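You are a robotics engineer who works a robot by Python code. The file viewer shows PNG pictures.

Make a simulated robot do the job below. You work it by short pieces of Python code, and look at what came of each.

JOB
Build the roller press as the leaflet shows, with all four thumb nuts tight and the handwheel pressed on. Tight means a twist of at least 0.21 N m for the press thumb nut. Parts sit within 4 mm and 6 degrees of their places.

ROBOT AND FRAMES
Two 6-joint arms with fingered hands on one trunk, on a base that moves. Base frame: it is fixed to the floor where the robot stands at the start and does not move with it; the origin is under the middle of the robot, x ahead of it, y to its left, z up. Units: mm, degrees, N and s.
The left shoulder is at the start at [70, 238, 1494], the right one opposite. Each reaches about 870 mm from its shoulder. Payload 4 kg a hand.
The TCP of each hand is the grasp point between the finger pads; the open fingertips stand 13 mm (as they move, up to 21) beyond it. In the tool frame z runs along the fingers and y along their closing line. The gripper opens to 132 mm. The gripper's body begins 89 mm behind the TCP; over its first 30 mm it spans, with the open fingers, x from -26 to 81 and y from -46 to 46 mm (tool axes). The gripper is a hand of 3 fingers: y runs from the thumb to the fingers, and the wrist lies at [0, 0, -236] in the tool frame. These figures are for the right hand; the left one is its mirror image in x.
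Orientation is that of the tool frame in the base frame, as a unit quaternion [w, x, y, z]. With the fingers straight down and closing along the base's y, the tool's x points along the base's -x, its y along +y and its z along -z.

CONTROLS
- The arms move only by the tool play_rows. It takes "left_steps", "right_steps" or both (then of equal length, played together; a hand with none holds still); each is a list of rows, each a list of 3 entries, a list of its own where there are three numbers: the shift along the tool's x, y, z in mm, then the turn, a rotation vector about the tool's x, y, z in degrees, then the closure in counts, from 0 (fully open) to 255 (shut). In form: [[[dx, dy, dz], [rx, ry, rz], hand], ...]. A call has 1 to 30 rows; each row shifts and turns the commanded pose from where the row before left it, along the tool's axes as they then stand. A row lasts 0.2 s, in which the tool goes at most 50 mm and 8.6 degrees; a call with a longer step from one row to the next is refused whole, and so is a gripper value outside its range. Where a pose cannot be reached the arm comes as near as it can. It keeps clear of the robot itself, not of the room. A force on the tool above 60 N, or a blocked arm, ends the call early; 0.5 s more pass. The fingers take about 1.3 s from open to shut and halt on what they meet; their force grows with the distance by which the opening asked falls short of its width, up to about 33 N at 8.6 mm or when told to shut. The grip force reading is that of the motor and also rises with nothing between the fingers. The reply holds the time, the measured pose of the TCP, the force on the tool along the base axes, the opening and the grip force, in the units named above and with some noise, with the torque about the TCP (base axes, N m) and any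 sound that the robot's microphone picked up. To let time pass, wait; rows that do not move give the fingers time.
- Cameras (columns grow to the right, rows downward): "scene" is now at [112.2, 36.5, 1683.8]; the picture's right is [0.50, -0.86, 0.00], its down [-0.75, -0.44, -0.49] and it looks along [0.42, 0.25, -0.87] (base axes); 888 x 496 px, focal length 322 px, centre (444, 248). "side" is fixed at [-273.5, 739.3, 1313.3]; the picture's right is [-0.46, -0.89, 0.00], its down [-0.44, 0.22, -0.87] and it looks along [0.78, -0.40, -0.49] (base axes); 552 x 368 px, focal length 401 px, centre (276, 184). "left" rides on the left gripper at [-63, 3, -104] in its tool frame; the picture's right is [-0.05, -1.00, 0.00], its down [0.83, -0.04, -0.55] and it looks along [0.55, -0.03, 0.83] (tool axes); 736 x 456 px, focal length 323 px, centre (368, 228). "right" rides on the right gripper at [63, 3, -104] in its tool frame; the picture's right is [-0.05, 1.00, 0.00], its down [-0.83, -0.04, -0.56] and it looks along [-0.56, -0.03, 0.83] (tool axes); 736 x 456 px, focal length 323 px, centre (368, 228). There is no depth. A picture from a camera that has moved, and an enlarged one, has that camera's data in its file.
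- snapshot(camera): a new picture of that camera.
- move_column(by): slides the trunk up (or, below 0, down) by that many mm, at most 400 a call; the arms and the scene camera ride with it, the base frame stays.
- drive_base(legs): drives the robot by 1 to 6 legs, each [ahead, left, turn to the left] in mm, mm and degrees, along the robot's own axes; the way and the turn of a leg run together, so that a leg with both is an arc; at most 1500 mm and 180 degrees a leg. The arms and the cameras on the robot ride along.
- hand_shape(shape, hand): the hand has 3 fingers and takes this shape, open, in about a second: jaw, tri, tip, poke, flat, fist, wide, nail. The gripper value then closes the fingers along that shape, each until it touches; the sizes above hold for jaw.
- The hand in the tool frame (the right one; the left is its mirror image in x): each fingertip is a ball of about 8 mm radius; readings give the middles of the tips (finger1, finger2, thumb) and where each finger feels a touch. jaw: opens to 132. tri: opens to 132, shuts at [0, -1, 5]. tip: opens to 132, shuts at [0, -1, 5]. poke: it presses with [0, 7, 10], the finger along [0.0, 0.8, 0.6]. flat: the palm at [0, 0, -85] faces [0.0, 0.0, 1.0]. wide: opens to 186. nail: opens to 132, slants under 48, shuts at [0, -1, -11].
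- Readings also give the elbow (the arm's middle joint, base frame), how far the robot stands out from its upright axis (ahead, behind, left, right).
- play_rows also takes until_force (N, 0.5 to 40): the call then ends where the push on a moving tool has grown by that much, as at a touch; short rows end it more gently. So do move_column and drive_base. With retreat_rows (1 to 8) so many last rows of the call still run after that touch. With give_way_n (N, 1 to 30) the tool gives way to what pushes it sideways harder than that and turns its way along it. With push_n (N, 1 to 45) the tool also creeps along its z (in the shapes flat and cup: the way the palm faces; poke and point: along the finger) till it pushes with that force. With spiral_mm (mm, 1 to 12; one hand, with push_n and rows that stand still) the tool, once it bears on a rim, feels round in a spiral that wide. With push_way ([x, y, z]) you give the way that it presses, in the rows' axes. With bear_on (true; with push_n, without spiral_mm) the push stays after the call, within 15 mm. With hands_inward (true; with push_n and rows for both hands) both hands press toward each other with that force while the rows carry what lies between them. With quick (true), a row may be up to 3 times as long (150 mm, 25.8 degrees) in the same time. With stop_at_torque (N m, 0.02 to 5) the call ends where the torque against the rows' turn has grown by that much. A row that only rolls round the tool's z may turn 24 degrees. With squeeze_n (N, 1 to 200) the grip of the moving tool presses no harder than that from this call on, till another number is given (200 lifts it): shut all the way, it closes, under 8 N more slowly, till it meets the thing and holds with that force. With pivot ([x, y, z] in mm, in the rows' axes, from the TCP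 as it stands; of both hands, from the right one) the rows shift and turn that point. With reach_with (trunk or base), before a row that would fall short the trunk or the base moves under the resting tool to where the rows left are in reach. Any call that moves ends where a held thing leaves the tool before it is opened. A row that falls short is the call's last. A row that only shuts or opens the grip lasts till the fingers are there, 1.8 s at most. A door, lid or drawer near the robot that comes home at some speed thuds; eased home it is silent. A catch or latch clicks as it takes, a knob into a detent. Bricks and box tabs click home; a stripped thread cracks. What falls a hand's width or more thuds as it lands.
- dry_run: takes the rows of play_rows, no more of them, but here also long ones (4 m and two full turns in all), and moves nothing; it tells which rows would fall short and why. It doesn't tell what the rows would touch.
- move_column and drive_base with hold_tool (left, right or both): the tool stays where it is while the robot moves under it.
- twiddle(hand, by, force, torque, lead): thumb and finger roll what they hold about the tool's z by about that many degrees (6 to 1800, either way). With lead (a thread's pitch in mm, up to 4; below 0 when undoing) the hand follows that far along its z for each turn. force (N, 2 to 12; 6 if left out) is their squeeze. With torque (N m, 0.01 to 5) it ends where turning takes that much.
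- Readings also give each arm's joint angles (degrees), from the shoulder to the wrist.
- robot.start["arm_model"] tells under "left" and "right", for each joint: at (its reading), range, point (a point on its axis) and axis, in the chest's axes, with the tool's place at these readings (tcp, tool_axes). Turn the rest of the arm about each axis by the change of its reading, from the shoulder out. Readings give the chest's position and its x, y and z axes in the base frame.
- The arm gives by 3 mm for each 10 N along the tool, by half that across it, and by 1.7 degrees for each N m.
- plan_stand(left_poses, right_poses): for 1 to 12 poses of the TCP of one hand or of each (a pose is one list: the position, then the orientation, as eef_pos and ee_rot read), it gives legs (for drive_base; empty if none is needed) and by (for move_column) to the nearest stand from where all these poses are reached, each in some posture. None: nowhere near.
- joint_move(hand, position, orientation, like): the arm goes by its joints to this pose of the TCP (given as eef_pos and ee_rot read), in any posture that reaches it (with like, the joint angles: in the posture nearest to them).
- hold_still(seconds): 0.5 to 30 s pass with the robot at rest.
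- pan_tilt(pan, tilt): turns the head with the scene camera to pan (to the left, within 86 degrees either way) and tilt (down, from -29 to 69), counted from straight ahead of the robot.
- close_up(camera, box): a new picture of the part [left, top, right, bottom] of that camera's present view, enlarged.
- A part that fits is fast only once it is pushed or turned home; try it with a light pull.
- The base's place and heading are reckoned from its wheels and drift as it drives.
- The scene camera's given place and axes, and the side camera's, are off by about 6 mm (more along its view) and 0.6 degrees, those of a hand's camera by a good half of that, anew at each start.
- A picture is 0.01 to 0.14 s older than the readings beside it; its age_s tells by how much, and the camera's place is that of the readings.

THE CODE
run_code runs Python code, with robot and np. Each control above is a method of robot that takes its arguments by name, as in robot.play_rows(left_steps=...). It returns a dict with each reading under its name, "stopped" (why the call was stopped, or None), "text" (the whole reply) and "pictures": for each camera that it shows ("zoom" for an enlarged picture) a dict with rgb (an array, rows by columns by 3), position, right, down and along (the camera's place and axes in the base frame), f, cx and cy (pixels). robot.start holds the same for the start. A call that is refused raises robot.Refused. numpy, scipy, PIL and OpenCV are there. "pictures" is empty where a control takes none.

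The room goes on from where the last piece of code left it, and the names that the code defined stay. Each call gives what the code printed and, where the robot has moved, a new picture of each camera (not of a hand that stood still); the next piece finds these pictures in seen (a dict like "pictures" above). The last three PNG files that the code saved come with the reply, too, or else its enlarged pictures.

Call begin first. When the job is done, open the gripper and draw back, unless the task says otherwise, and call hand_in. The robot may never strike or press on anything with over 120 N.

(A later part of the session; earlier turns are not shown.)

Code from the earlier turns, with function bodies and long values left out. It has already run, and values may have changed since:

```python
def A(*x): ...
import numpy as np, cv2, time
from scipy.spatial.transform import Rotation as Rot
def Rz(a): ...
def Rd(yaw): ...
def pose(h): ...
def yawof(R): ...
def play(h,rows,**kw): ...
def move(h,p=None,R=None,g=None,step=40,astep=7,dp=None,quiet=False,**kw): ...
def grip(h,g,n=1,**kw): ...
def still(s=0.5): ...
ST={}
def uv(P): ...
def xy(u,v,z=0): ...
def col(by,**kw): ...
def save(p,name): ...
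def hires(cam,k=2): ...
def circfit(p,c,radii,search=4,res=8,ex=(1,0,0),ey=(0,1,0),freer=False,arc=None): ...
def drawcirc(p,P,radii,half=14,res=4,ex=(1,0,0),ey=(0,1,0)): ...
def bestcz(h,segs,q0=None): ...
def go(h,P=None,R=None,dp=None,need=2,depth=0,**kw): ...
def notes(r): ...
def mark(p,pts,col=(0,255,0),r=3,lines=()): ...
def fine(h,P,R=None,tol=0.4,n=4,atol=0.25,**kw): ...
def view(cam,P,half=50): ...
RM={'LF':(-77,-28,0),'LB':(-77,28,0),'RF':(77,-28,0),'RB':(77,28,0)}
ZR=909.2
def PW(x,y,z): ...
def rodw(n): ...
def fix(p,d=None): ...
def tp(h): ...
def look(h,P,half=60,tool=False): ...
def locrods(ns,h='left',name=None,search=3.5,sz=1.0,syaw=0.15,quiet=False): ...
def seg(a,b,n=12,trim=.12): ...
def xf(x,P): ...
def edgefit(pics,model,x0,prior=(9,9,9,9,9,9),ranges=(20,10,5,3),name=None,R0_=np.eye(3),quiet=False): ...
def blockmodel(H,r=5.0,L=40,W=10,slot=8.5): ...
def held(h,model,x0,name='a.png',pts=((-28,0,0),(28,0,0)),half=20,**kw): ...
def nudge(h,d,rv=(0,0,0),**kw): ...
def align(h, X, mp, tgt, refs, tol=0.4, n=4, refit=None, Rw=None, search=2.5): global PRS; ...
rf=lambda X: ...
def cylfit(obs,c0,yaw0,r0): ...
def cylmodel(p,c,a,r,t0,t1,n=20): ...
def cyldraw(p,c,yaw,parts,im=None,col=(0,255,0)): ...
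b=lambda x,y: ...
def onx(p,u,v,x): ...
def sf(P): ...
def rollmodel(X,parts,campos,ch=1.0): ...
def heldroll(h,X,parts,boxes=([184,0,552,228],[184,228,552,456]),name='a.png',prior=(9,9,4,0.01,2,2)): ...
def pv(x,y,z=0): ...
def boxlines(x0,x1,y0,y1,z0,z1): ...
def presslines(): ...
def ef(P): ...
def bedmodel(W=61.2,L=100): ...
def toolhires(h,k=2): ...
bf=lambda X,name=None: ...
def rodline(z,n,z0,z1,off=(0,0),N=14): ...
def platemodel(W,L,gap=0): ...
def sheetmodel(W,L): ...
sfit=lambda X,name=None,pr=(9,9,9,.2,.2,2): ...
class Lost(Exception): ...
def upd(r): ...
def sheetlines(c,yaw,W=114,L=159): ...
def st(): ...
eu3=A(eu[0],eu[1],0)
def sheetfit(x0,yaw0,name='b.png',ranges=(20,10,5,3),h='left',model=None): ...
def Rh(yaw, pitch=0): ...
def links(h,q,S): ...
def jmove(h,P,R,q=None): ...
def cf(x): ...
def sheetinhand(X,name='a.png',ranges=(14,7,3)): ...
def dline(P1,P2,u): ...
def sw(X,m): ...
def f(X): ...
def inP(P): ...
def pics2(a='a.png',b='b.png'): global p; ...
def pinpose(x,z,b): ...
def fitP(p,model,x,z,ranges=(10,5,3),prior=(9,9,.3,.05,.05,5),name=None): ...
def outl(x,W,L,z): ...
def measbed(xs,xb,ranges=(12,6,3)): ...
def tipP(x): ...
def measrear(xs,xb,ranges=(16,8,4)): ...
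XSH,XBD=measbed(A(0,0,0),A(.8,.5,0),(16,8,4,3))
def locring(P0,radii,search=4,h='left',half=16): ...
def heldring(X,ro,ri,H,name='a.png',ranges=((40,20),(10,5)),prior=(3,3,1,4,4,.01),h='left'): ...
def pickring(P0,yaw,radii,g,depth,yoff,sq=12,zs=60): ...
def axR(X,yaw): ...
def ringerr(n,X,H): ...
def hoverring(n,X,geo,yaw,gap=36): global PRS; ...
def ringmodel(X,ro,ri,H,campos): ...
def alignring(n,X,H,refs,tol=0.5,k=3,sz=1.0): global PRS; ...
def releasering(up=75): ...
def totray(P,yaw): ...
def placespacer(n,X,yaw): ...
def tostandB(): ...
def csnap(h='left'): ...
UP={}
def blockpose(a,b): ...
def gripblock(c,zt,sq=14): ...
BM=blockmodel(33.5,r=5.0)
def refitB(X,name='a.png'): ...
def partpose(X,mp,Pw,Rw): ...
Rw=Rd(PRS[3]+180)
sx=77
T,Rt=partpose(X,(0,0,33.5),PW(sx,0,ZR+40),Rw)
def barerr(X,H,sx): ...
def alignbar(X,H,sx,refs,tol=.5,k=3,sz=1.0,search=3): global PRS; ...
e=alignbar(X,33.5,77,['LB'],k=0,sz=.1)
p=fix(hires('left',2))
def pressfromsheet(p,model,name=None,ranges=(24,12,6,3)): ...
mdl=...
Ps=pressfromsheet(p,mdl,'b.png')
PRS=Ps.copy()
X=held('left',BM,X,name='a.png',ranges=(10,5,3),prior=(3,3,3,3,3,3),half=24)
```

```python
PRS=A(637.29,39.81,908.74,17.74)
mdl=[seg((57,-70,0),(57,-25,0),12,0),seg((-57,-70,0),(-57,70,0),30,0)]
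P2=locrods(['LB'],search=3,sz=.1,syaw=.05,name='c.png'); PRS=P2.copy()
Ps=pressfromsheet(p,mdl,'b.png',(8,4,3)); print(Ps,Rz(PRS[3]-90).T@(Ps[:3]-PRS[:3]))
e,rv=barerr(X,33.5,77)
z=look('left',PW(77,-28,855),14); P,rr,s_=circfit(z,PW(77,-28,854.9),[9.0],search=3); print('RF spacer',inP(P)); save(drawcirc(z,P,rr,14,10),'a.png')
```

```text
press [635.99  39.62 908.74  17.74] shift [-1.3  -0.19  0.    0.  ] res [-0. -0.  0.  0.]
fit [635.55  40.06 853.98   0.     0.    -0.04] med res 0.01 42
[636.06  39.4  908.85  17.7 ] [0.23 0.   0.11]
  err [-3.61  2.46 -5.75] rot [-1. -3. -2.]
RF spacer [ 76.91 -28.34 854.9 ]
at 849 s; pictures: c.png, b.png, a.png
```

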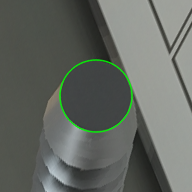

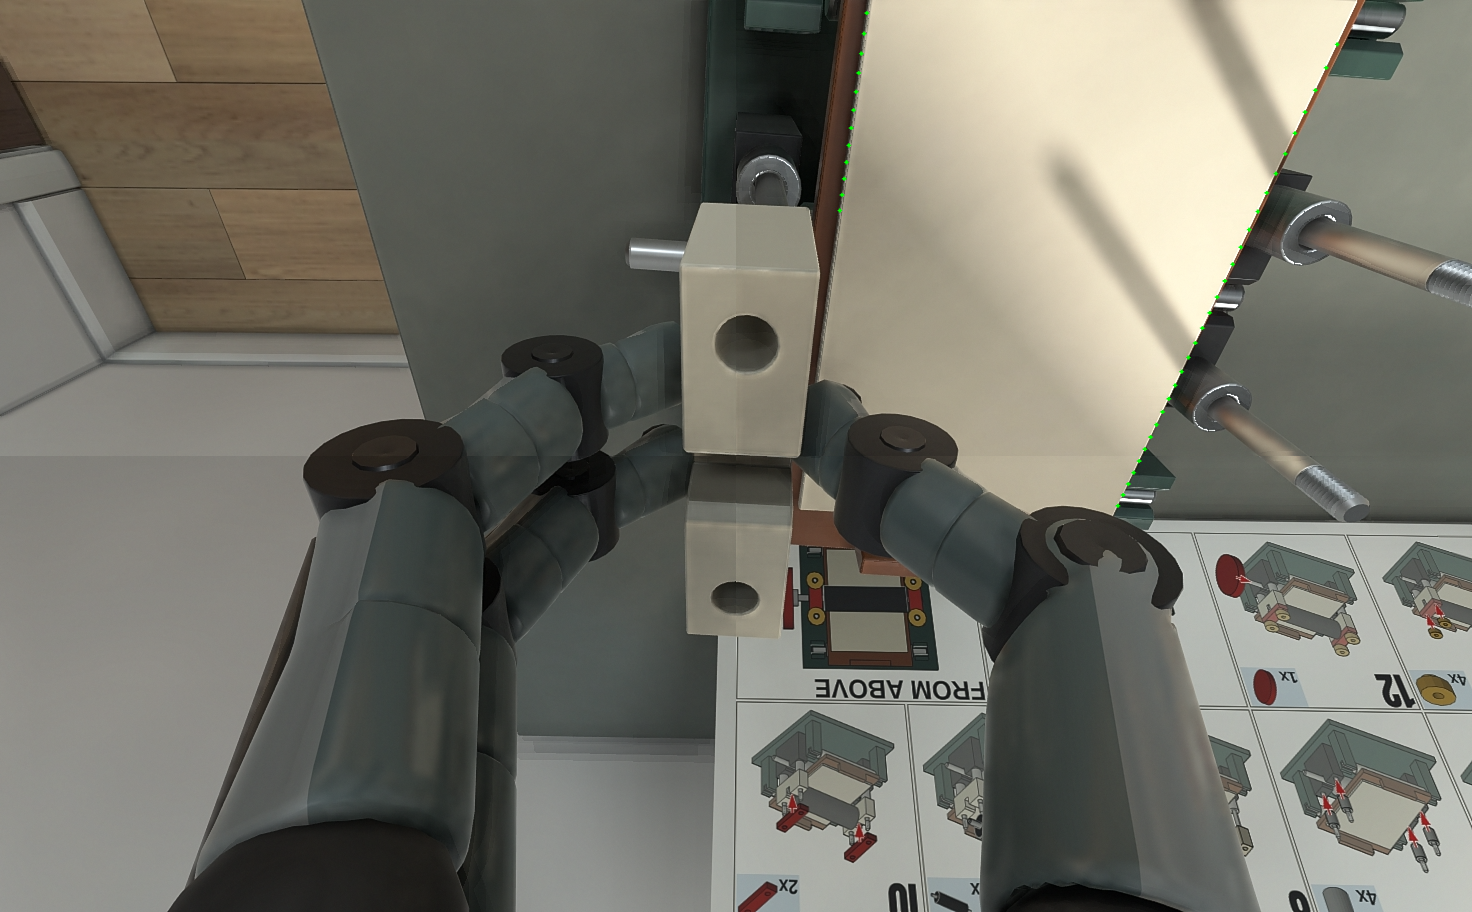

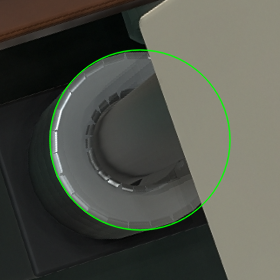

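```python
def locpress(sx,rod,h='left',name=None):
    global PRS
    s=np.sign(sx)
    mdl=[seg((57*s,-70,0),(57*s,-25,0),12,0),seg((-57*s,-70,0),(-57*s,60,0),30,0)]
    p=fix(hires(h,2))
    X_=edgefit([p],mdl,np.r_[PW(XSH[0],XSH[1],854.33),0,0,0],prior=(9,9,3,.01,.01,1),R0_=Rz(PRS[3]-90+XSH[2]),ranges=(12,6,3),name=name,quiet=True)
    yaw=PRS[3]+X_[5]; c_=X_[:3]-Rz(yaw-90)@A(XSH[0],XSH[1],0); Ps=A(c_[0],c_[1],c_[2]+ZR-854.33,yaw)
    d=Rz(PRS[3]-90).T@(Ps[:3]-PRS[:3]); Ps[:3]-=pv(0,d[1],0); PRS=Ps.copy()
    P2=locrods([rod],search=3,sz=.1,syaw=.05,name='c.png',quiet=True); d=Rz(PRS[3]-90).T@(P2[:3]-PRS[:3])
    PRS[:3]+=pv(d[0]/2,d[1],0); print('  press',PRS,'rod-sheet',d.round(2))
def finebar(X,H,sx,rod,refit,k=3,tol=.55):
    for i in range(k+1):
        locpress(sx,rod); X=refit(X); e,rv=barerr(X,H,sx)
        if (np.hypot(e[0],e[1])<tol and np.abs(rv).max()<1.0) or i==k: return X,e,rv
        if np.abs(rv).max()<.5: rv=rv*0
        t,R=pose('left'); d=e-np.cross(np.radians(rv),R@xf(X,A(0,0,H))); d[2]=min(max(0,e[2]+4)+d[2]-e[2],3)
        nudge('left',d,rv)
def refitB(X,name='a.png'): return held('left',BM,X,name=name,ranges=(10,5,3),prior=(3,3,3,3,3,3),half=24)
X,e,rv=finebar(X,33.5,77,'LB',refitB); st()
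if np.hypot(e[0],e[1])<.9 and np.abs(rv).max()<1.5:
    r=col(e[2]-12,until_force=3); st()
```

```text
press [635.92  39.4  908.88  17.71] rod-sheet [-0.08 -0.13  0.  ]
fit [  2.31   0.3  -14.83   2.61  -2.09  -1.01] med res 0.55 144
  err [-3.72  2.23 -5.59] rot [-0.99 -3.02 -2.03]
  press [637.01  39.13 907.89  17.71] rod-sheet [-0.09  0.96  0.  ]
fit [  2.32   0.32 -14.85   2.59  -2.1   -0.98] med res 0.53 144
  err [ 0.16 -0.41 -5.44] rot [ 0.18 -0.05 -0.18]
  t 850.1 w 16.1 gf 14.3 z 931.9 F [0.2, 0.0, -1.1] tips [[-11.1, 15.2, 4.5], [11.4, 14.5, 5.5], [1.1, -15.7, 3.6]] touch [[-11.5, 10.4, 3.4], [11.5, 9.2, 4.4], [0.0, -10.6, 4.6]]
  t 851.9 w 16.4 gf 13.5 z 916.1 F [0.1, 0.6, -0.5] tips [[-11.1, 15.2, 4.5], [12.2, 14.7, 4.7], [0.6, -16.9, 4.1]] touch [[-12.2, 8.9, 4.4], [11.9, 8.9, 4.9], [0.1, -10.8, 4.3]]
at 852 s; pictures: scene, right, left, side, c.png, a.png
```

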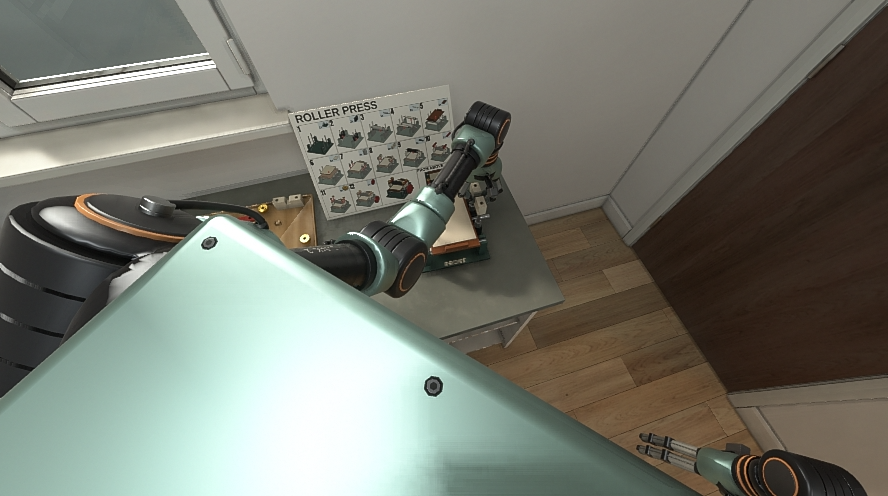

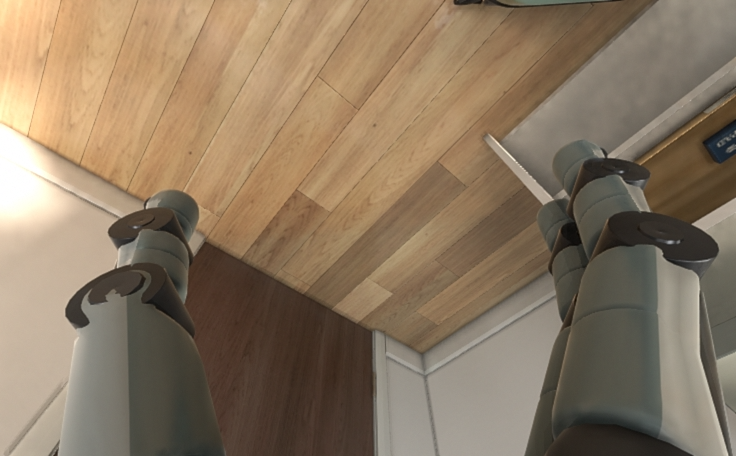

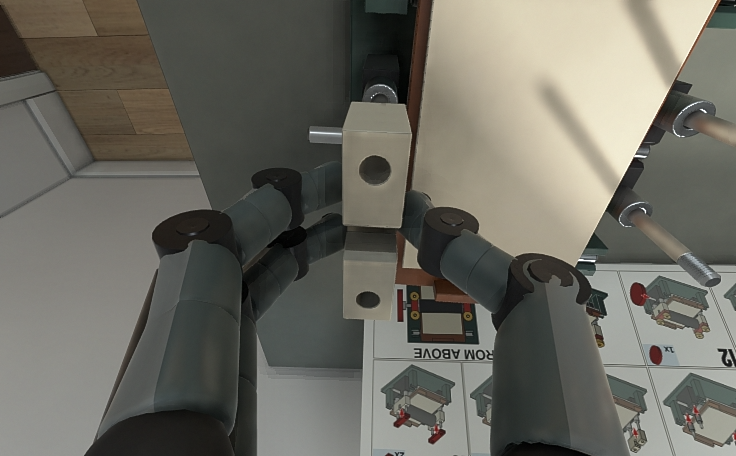

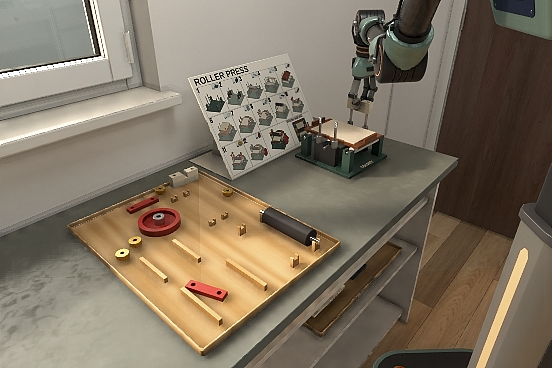

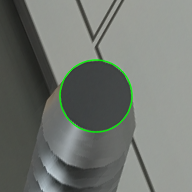

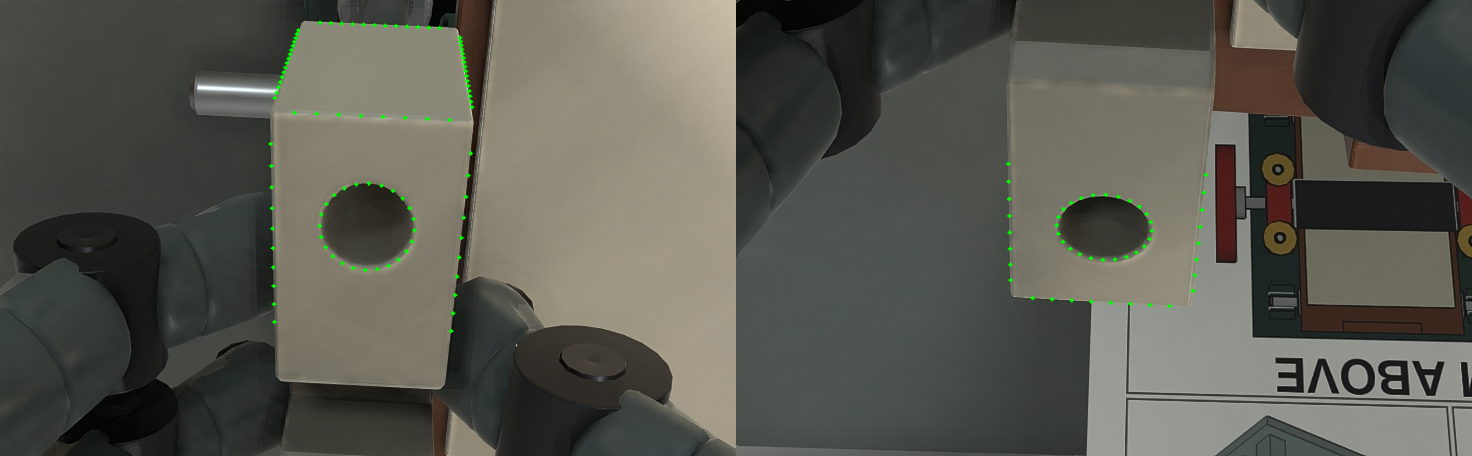

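```python
r=col(870.5-inP(pose('left')[0])[2],until_force=3); st(); print(inP(pose('left')[0]))
X=refitB(X); t,R=pose('left'); print('top',inP(t+R@X[:3]))
```

```text
>> stopped: the force on the tool changed by as much as was asked; the commanded pose is now the measured one
  t 853.4 w 16.8 gf 13.8 z 910.5 F [-0.1, -0.1, 0.4] tips [[-11.1, 15.2, 4.5], [12.2, 14.7, 4.7], [0.6, -16.9, 4.1]] touch [[-12.8, 9.0, 3.9], [11.3, 8.4, 4.5], [-0.4, -10.3, 3.4]]
[ 76.22  -0.73 911.81]
fit [  2.32   0.11 -15.38   2.37  -2.1   -0.64] med res 0.52 144
top [ 75.68   1.07 927.26]
at 853 s; pictures: scene, right, left, side, a.png
```

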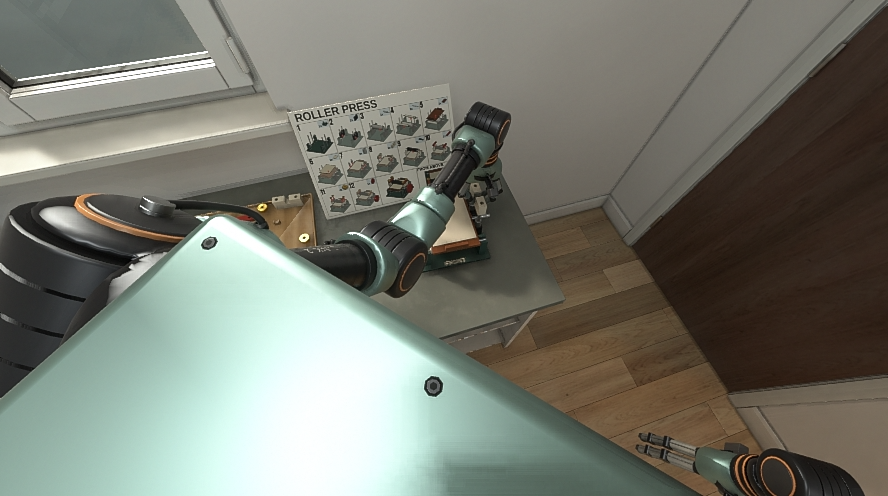

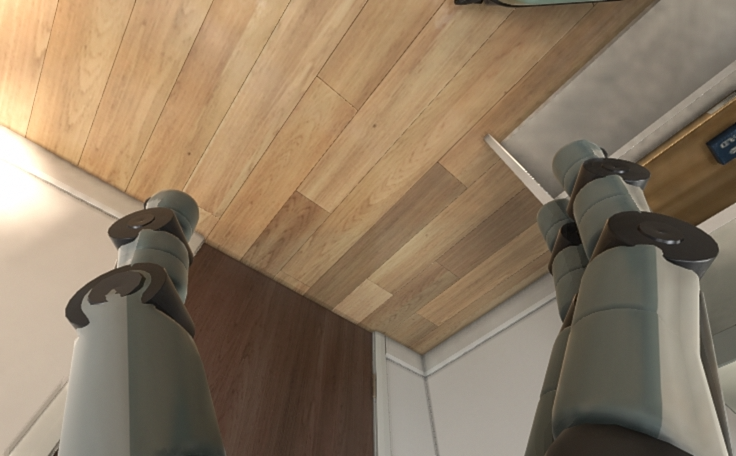

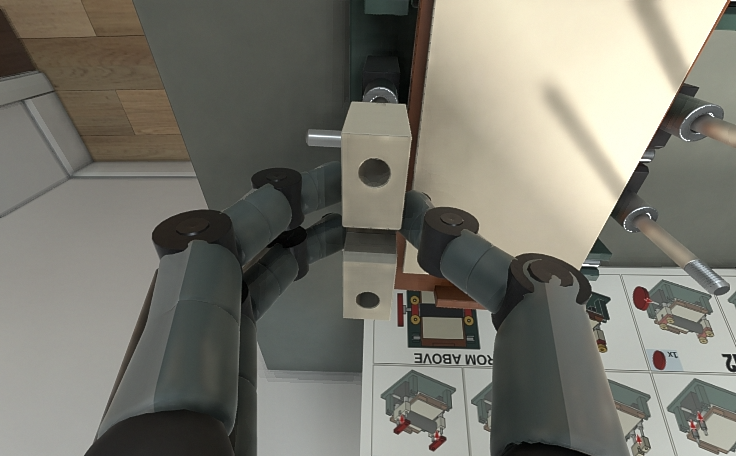

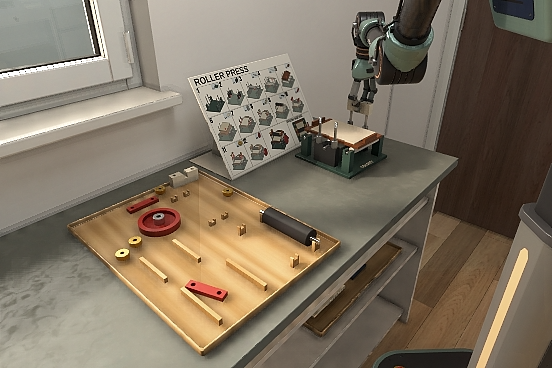

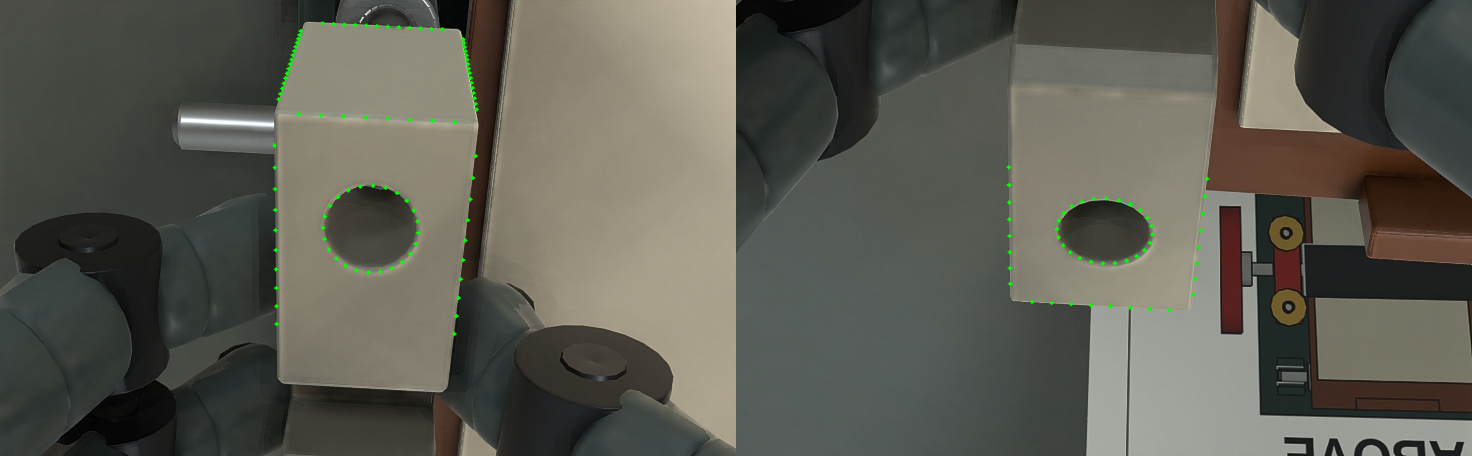

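```python
locpress(77,'LB'); X=refitB(X); e,rv=barerr(X,33.5,77)
t,R=pose('left'); d=e-np.cross(np.radians(rv),R@xf(X,A(0,0,33.5))); d[2]=0.5
nudge('left',d,rv); st()
locpress(77,'LB'); X=refitB(X); e,rv=barerr(X,33.5,77)
r=col(870.5-inP(pose('left')[0])[2],until_force=3); st(); print(inP(pose('left')[0]))
X=refitB(X); t,R=pose('left'); print('top',inP(t+R@X[:3]))
```

```text
press [637.18  41.01 908.84  17.92] rod-sheet [-0.32  0.74  0.  ]
fit [  2.32   0.13 -15.36   2.37  -2.11  -0.63] med res 0.47 144
  err [-0.11  0.5  16.42] rot [ 0.18 -0.13  0.15]
  t 854.0 w 16.8 gf 14.1 z 910.1 F [-0.1, 0.2, -0.3] tips [[-11.1, 15.2, 4.5], [12.2, 14.7, 4.7], [0.6, -16.9, 4.1]] touch [[-11.7, 9.7, 4.0], [11.7, 8.7, 5.4], [-0.1, -11.0, 4.7]]
  press [637.4   40.76 908.56  17.78] rod-sheet [-0.22  0.13  0.  ]
fit [  2.19  -0.16 -15.07   1.55  -1.64  -0.77] med res 0.50 144
  err [ 0.22 -0.14 16.83] rot [0.83 0.56 0.01]
  t 857.1 w 16.8 gf 14.0 z 871.5 F [0.0, 1.3, 0.1] tips [[-11.1, 15.2, 4.5], [12.2, 14.7, 4.7], [0.6, -16.9, 4.1]] touch [[-11.9, 9.1, 4.2], [11.0, 9.0, 5.0], [-0.1, -10.3, 3.5]]
[ 78.81  -3.65 872.14]
fit [  2.21   0.15 -15.23   2.12  -1.96  -0.67] med res 0.50 142
top [ 78.29  -2.   887.44]
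at 857 s; pictures: scene, right, left, side, c.png, a.png
```

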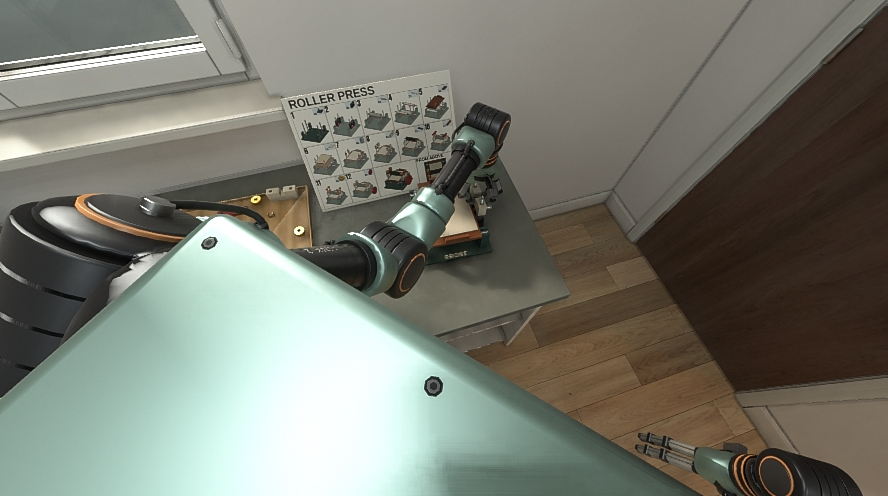

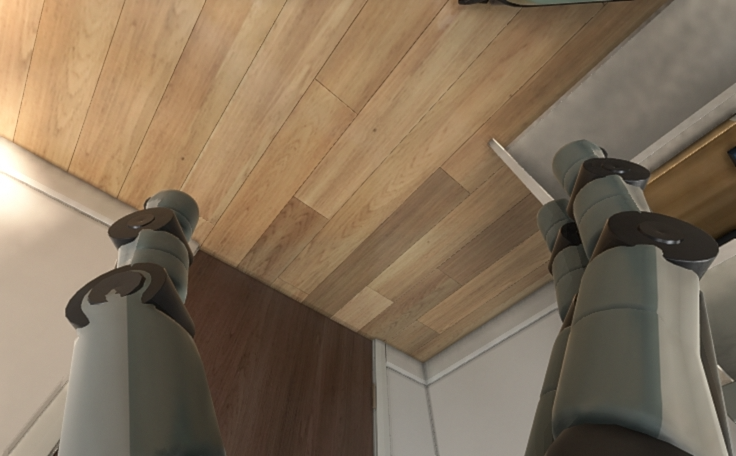

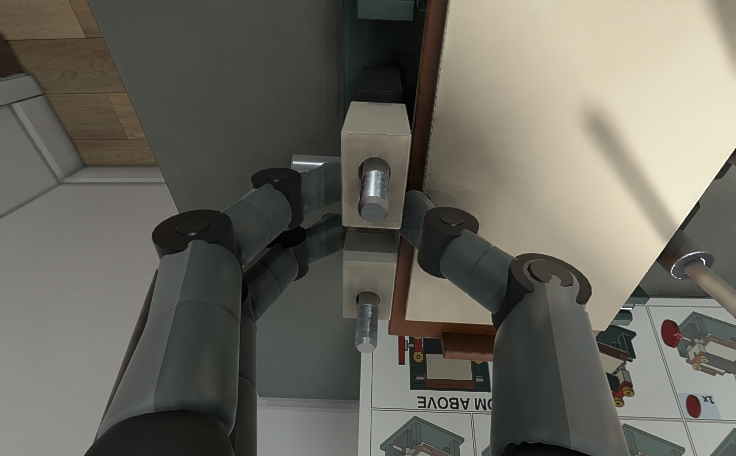

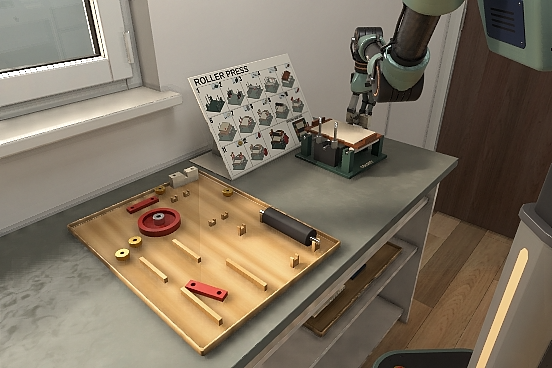

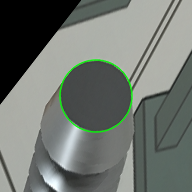

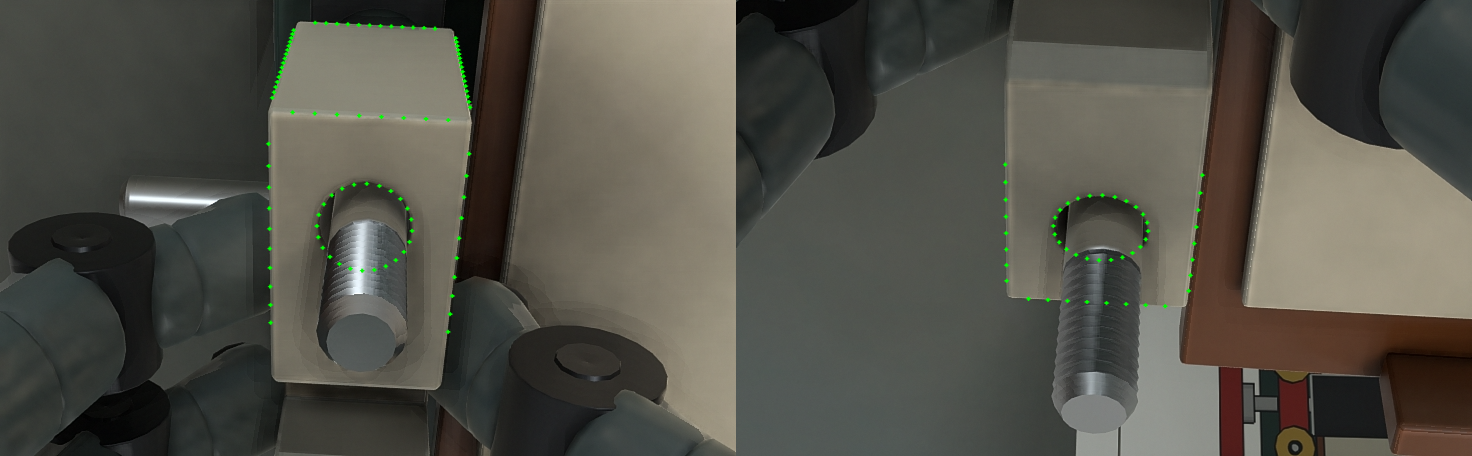

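```python
r=col(-4,until_force=2.5); st(); t,R=pose('left'); print('top',inP(t+R@X[:3]))
grip('left',185); col(70,until_force=6)
PRS=locrods(['RF','RB'],search=4)
def fittop(sx,z0,model,name='a.png'):
    pics=[look('left',PW(sx,s*28,z0),24) for s in(-1,1)]
    X_=edgefit(pics,model,np.r_[PW(sx,0,z0),0,0,0],prior=(2,2,4,1,1,1),R0_=Rd(PRS[3]+180),ranges=(12,6,3),name=name,quiet=True); print('top',inP(X_[:3]),X_[3:]); return X_
TOPM=[seg((-40,-10,0),(-40,10,0),8),seg((40,-10,0),(40,10,0),8)]+[seg((a0,s*10,0),(a1,s*10,0),12) for s in(-1,1) for a0,a1 in((-40,-10),(10,40))]
_=fittop(77,887,TOPM)
```

```text
>> stopped: the force on the tool changed by as much as was asked; the commanded pose is now the measured one
  t 858.0 w 16.7 gf 13.6 z 871.1 F [-0.1, 0.5, 0.2] tips [[-11.1, 15.2, 4.5], [12.2, 14.7, 4.7], [0.3, -16.1, 4.7]] touch [[-12.7, 10.1, 3.5], [11.4, 9.0, 5.2], [0.0, -10.0, 3.2]]
top [ 78.36  -2.1  887.04]
left t 859.3 p [657.7 -35.8 871.2] yaw -162.9 z [ 0.05 -0.03 -1.  ] F [-0.3, 0.7, -0.1] T [0.04, -0.01, -0.01] w 35.5 gf 0.1 stop None
press [636.95  39.38 909.24  17.71] shift [-0.44 -1.38  0.68 -0.08] res [-0.3  0.1  0.3 -0.2  0.7 -0.5]
top [ 77.7   -0.2  886.63] [-0.17  0.3  -0.09]
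at 864 s; pictures: scene, right, left, side, a.png
```

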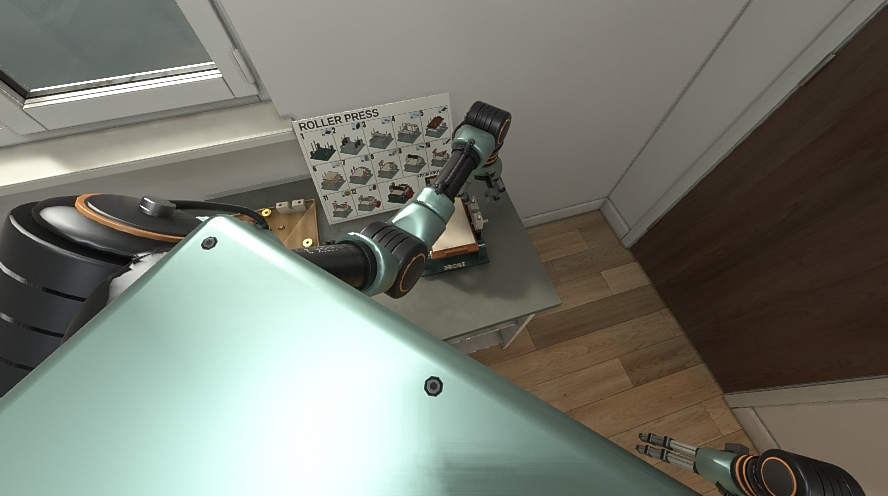

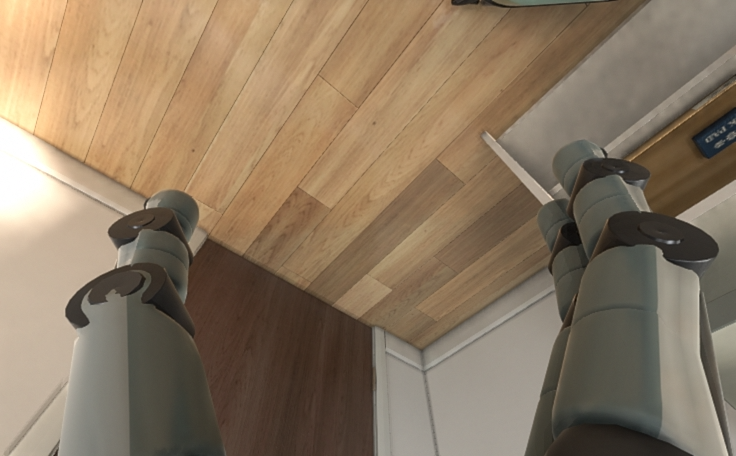

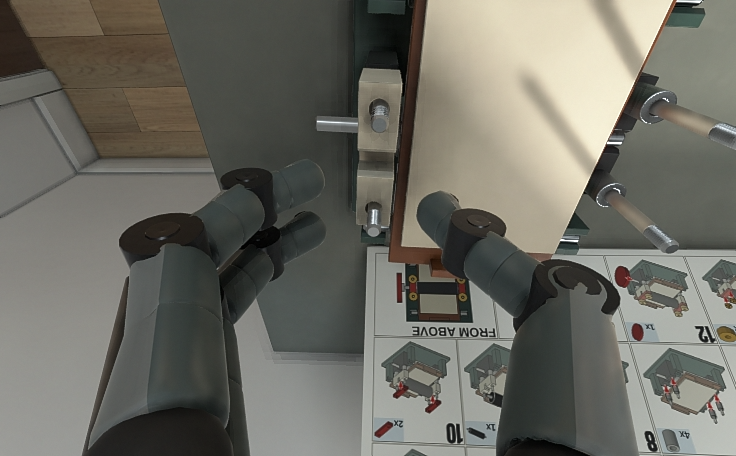

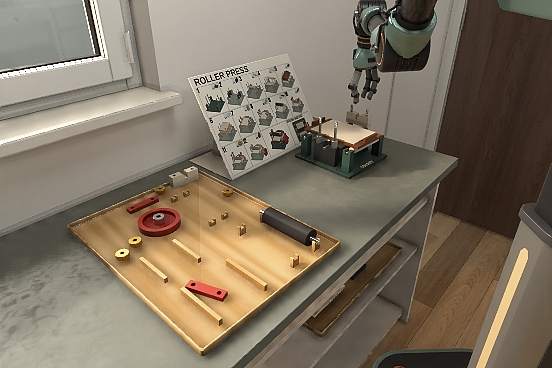

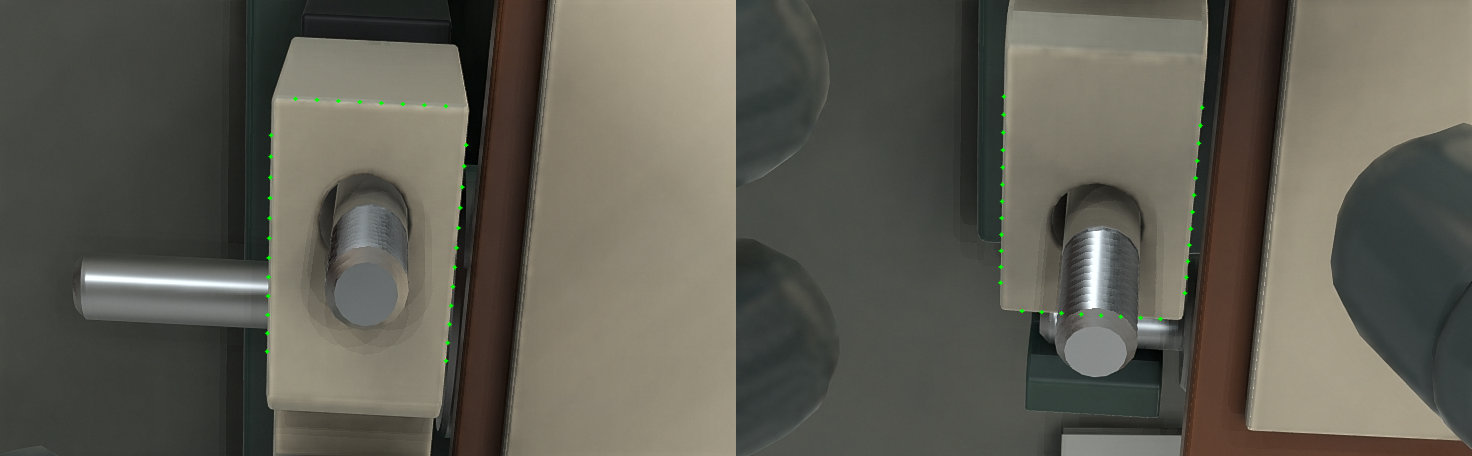

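```python
go('left',PW(-190,0,950),Rd(170),quiet=True)
c,yw=blockpose(UP['up1a'],UP['up1b']); print(c,yw); R=Rd(yw)
go('left',xy(740,235,885),Rd(120),quiet=True)
T=c+22*R[:,0]
print(bestcz('left',[(T+A(0,0,70),R),(T+A(0,0,25),R)]))
go('left',T+A(0,0,60),R,g=192)
go('left',T+A(0,0,25),R,step=15); fine('left',T+A(0,0,25),R,n=2)
a_,i1=locring(UP['up1a'],[4.7],4); b_,i2=locring(UP['up1b'],[4.7],4); c,yw=blockpose(a_,b_)
t,Rr=pose('left'); print(c,yw,'in tool',Rr.T@(c-t),yawof(Rr)-yw); st(); print(ST['left_joint angles'],ST['chest position'])
save(np.hstack([i1,i2]),'a.png'); save(view('side',c,110),'c.png')
```

```text
[698.14 522.6  800.75] 105.93853401706647
(np.float64(2.4), np.float64(-214.70000000000005), np.int64(1190))
  trunk -> 1310 margin 6.3
  trunk -> 1220 margin 2.5
left t 875.6 p [705.1 501.3 861.2] yaw 106.1 z [ 0.  0. -1.] F [0.8, 0.5, 0.4] T [-0.02, 0.02, 0.0] w 31.4 gf 0.2 stop None
  trunk -> 1190 margin 2.1
left t 878.0 p [702.7 502.3 825.7] yaw 105.8 z [ 0. -0. -1.] F [0.1, -0.2, 0.3] T [0.0, 0.04, 0.03] w 31.4 gf 0.0 stop None
left fine 2 at [706.  500.1 825.6] err [ 1.82 -1.34 -0.15] aerr 0.53 F [-0.3, 0.2, -0.4]
[698.85 522.69 800.75] 105.77256306779914 in tool [-23.88   0.65  24.67] 0.3953264083678647
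  t 879.7 w 31.4 gf 0.0 z 825.6 F [-0.3, 0.2, -0.4] tips [[-11.6, 23.9, 4.7], [11.4, 23.9, 5.6], [-0.1, -25.7, 4.3]] touch None
[18.5, 64.5, 0.0, 55.5, 59.4, -91.4, -168.8] [35.5, 35.1, 1189.9]
at 880 s; pictures: scene, right, left, side, a.png, c.png
```

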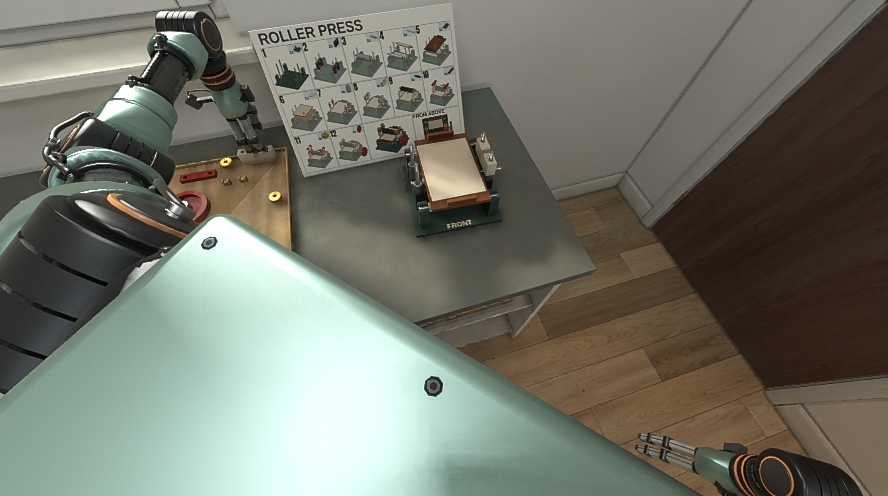

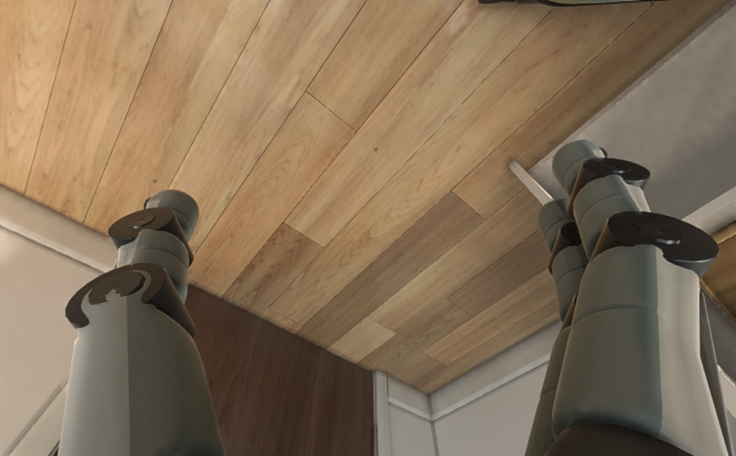

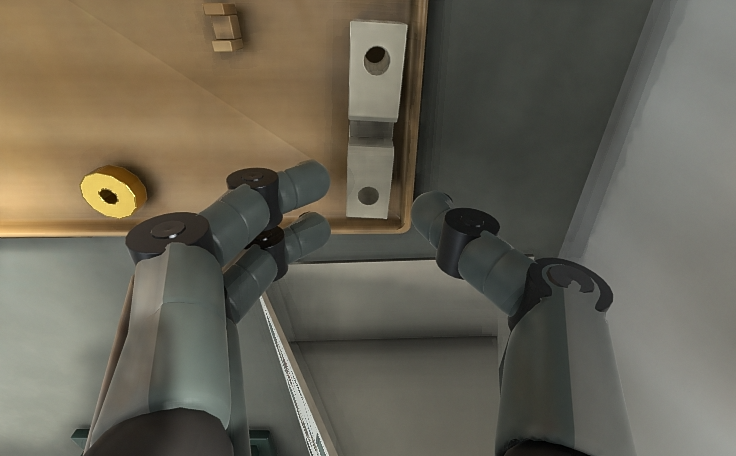

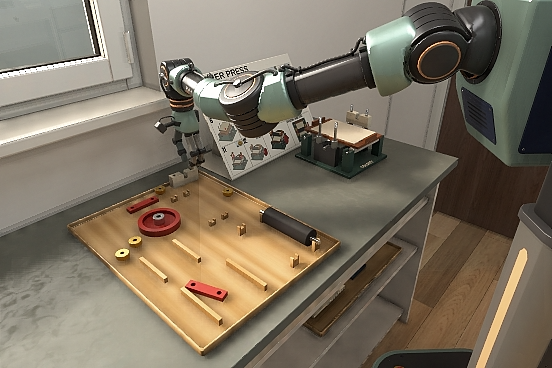

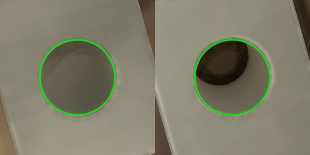

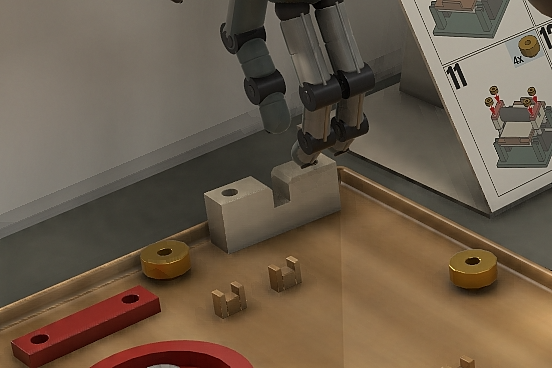

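```python
r=col(792.5-pose('left')[0][2],until_force=3); st()
r=play('left',[[[0,0,0],[0,0,0],255]]*2,squeeze_n=9); notes(r); still(.5); st()
t,R=pose('left'); T=c+Rz(7)@(t-c)-17*eu3; T[2]=t[2]+0.5
r=move('left',T,Rz(7)@R,step=4,astep=2,until_force=4); st()
grip('left',195); col(33); 
c0=c-17*eu3; dv=Rz(yw+7)@A(28,0,0)
a_,i1=locring(c0-dv,[4.7],5); b_,i2=locring(c0+dv,[4.7],5); c2,yw2=blockpose(a_,b_); print(uv(c2),yw2,np.linalg.norm(a_-b_))
save(np.hstack([i1,i2]),'a.png')
```

```text
t 882.4 w 31.4 gf 0.1 z 791.8 F [-0.6, -0.1, -0.3] tips [[-11.6, 23.9, 4.7], [11.4, 23.9, 5.6], [-0.1, -25.7, 4.3]] touch None
  t 884.4 w 15.9 gf 9.0 z 791.7 F [1.0, -0.3, 0.1] tips [[-11.7, 17.4, 5.5], [11.7, 17.1, 5.2], [-0.2, -15.7, 4.1]] touch [[-11.6, 11.0, 5.3], [12.5, 10.9, 4.7], [-0.5, -8.6, 3.9]]
left t 885.6 p [693.8 494.9 792.3] yaw 113.3 z [ 0. -0. -1.] F [0.5, -0.1, -0.3] T [-0.02, 0.0, -0.02] w 16.0 gf 8.7 stop None
  t 885.6 w 16.0 gf 8.7 z 792.3 F [0.5, -0.1, -0.3] tips [[-11.7, 17.4, 5.5], [11.7, 17.1, 5.2], [-0.2, -15.7, 4.1]] touch [[-11.8, 10.8, 4.8], [10.2, 11.8, 4.9], [0.6, -8.7, 4.6]]
left t 886.8 p [693.8 495.  792.3] yaw 113.1 z [-0. -0. -1.] F [-0.3, -1.1, 0.0] T [-0.04, 0.01, -0.01] w 29.1 gf 0.0 stop None
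[824.76 232.73 800.75] 113.186459357231 55.44779207905063
at 888 s; pictures: scene, left, side, a.png
```

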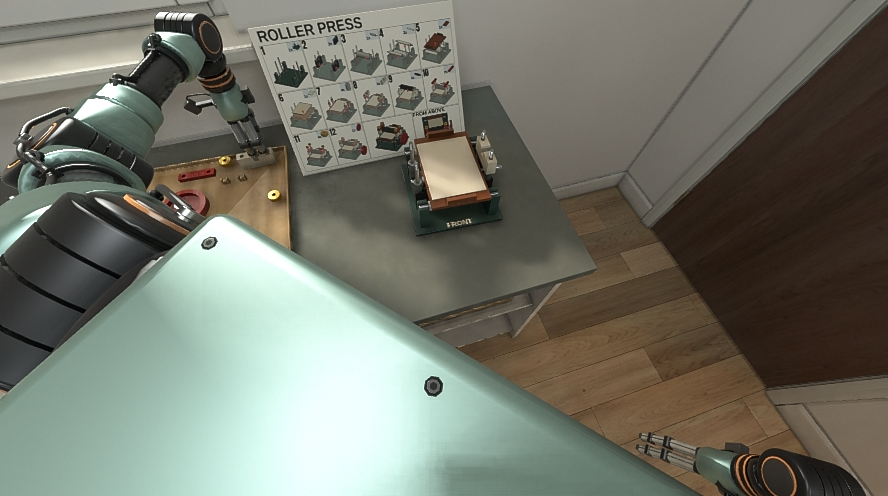

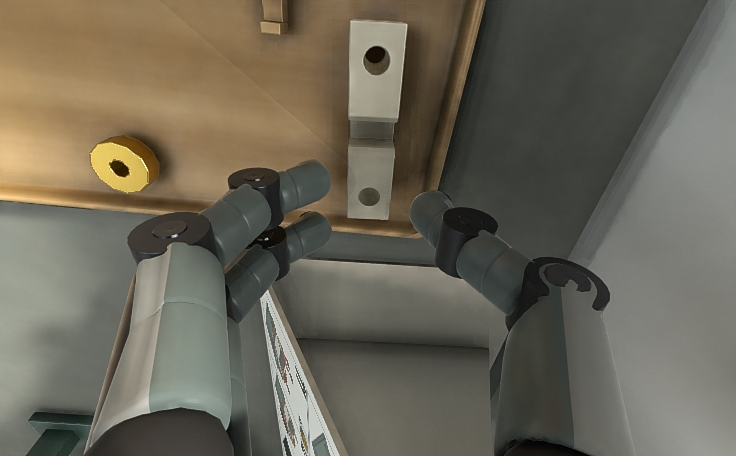

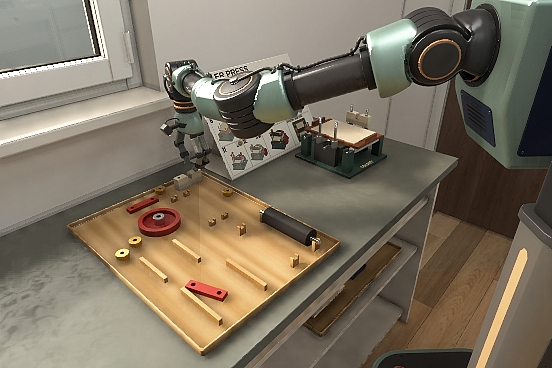

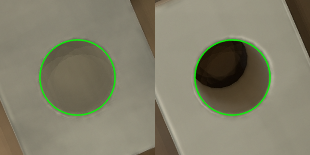

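```python
c=c2.copy(); R=Rd(yw2)
move('left',c+A(0,0,25)-R@A(0,-.7,0),R,step=10); fine('left',c+A(0,0,25)-R@A(0,-.7,0),R,n=2)
a_,i1=locring(a_,[4.7],3); b_,i2=locring(b_,[4.7],3); c,yw=blockpose(a_,b_); print(c,yw)
zt=gripblock(c,782.0,12)
if zt is not None:
    col(60); st()
    X=held('left',BM,[0,-.7,zt,0,0,0],name='a.png',ranges=(20,10,5,3),half=24)
    go('left',xy(720,225,890),Rd(150),quiet=True)
    go('left',PW(-190,0,945),Rd(198),quiet=True)
    X=refitB(X)
    T,Rt=partpose(X,(0,0,33.5),PW(-77,0,ZR+14),Rd(PRS[3]+180))
    go('left',T+A(0,0,8),Rt); st()
    X=refitB(X)
    save(mark(csnap(),[rodw(n) for n in RM],lines=outl(XSH,57,79.5,854.3)),'b.png')
```

```text
left t 888.8 p [683.6 514.7 826.2] yaw 113.1 z [ 0. -0. -1.] F [0.3, 0.2, -0.2] T [0.01, 0.0, -0.02] w 29.6 gf 0.1 stop None
left fine 2 at [684.1 515.3 827. ] err [ 0.86 -0.85  1.25] aerr 0.19 F [0.3, 0.0, 0.3]
[683.1  515.76 800.75] 113.13074862856735
  t 893.7 w 29.6 gf 0.1 z 781.9 F [-0.3, -0.1, -0.7] tips [[-11.7, 23.1, 4.4], [12.1, 23.8, 6.2], [-0.4, -25.8, 5.2]] touch None
  t 895.5 w 17.0 gf 12.1 z 781.6 F [-0.6, 0.6, 0.9] tips [[-11.6, 16.1, 5.0], [11.9, 15.6, 4.9], [-0.1, -15.6, 3.3]] touch [[-12.6, 8.9, 4.9], [10.7, 9.7, 4.9], [-0.1, -10.3, 3.9]]
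  t 896.8 w 17.0 gf 11.8 z 841.6 F [-0.2, -0.3, -0.9] tips [[-11.6, 16.1, 5.0], [11.9, 15.6, 4.9], [-0.1, -15.6, 3.3]] touch [[-11.6, 10.4, 6.1], [11.3, 8.9, 4.9], [0.1, -10.0, 4.1]]
fit [  0.52   0.61 -17.45   1.21   0.78  -0.17] med res 0.55 144
  trunk -> 1310 margin 2.6
  trunk -> 1430 margin 15
fit [  0.75   0.02 -17.45   1.51  -0.54   0.11] med res 0.58 144
left t 907.6 p [613.8 110.7 945.7] yaw -162.0 z [ 0.01 -0.02 -1.  ] F [0.7, 0.4, -0.6] T [-0.05, -0.01, 0.02] w 15.8 gf 12.0 stop None
  t 907.6 w 15.8 gf 12.0 z 945.7 F [0.7, 0.4, -0.6] tips [[-11.7, 14.4, 5.5], [12.1, 15.6, 5.1], [0.2, -16.8, 3.8]] touch [[-11.8, 9.2, 5.1], [11.8, 8.8, 4.7], [0.1, -11.2, 3.5]]
fit [  0.8   -0.08 -17.41   1.33  -0.64   0.11] med res 0.82 144
at 908 s; pictures: scene, right, left, side, a.png, b.png
```

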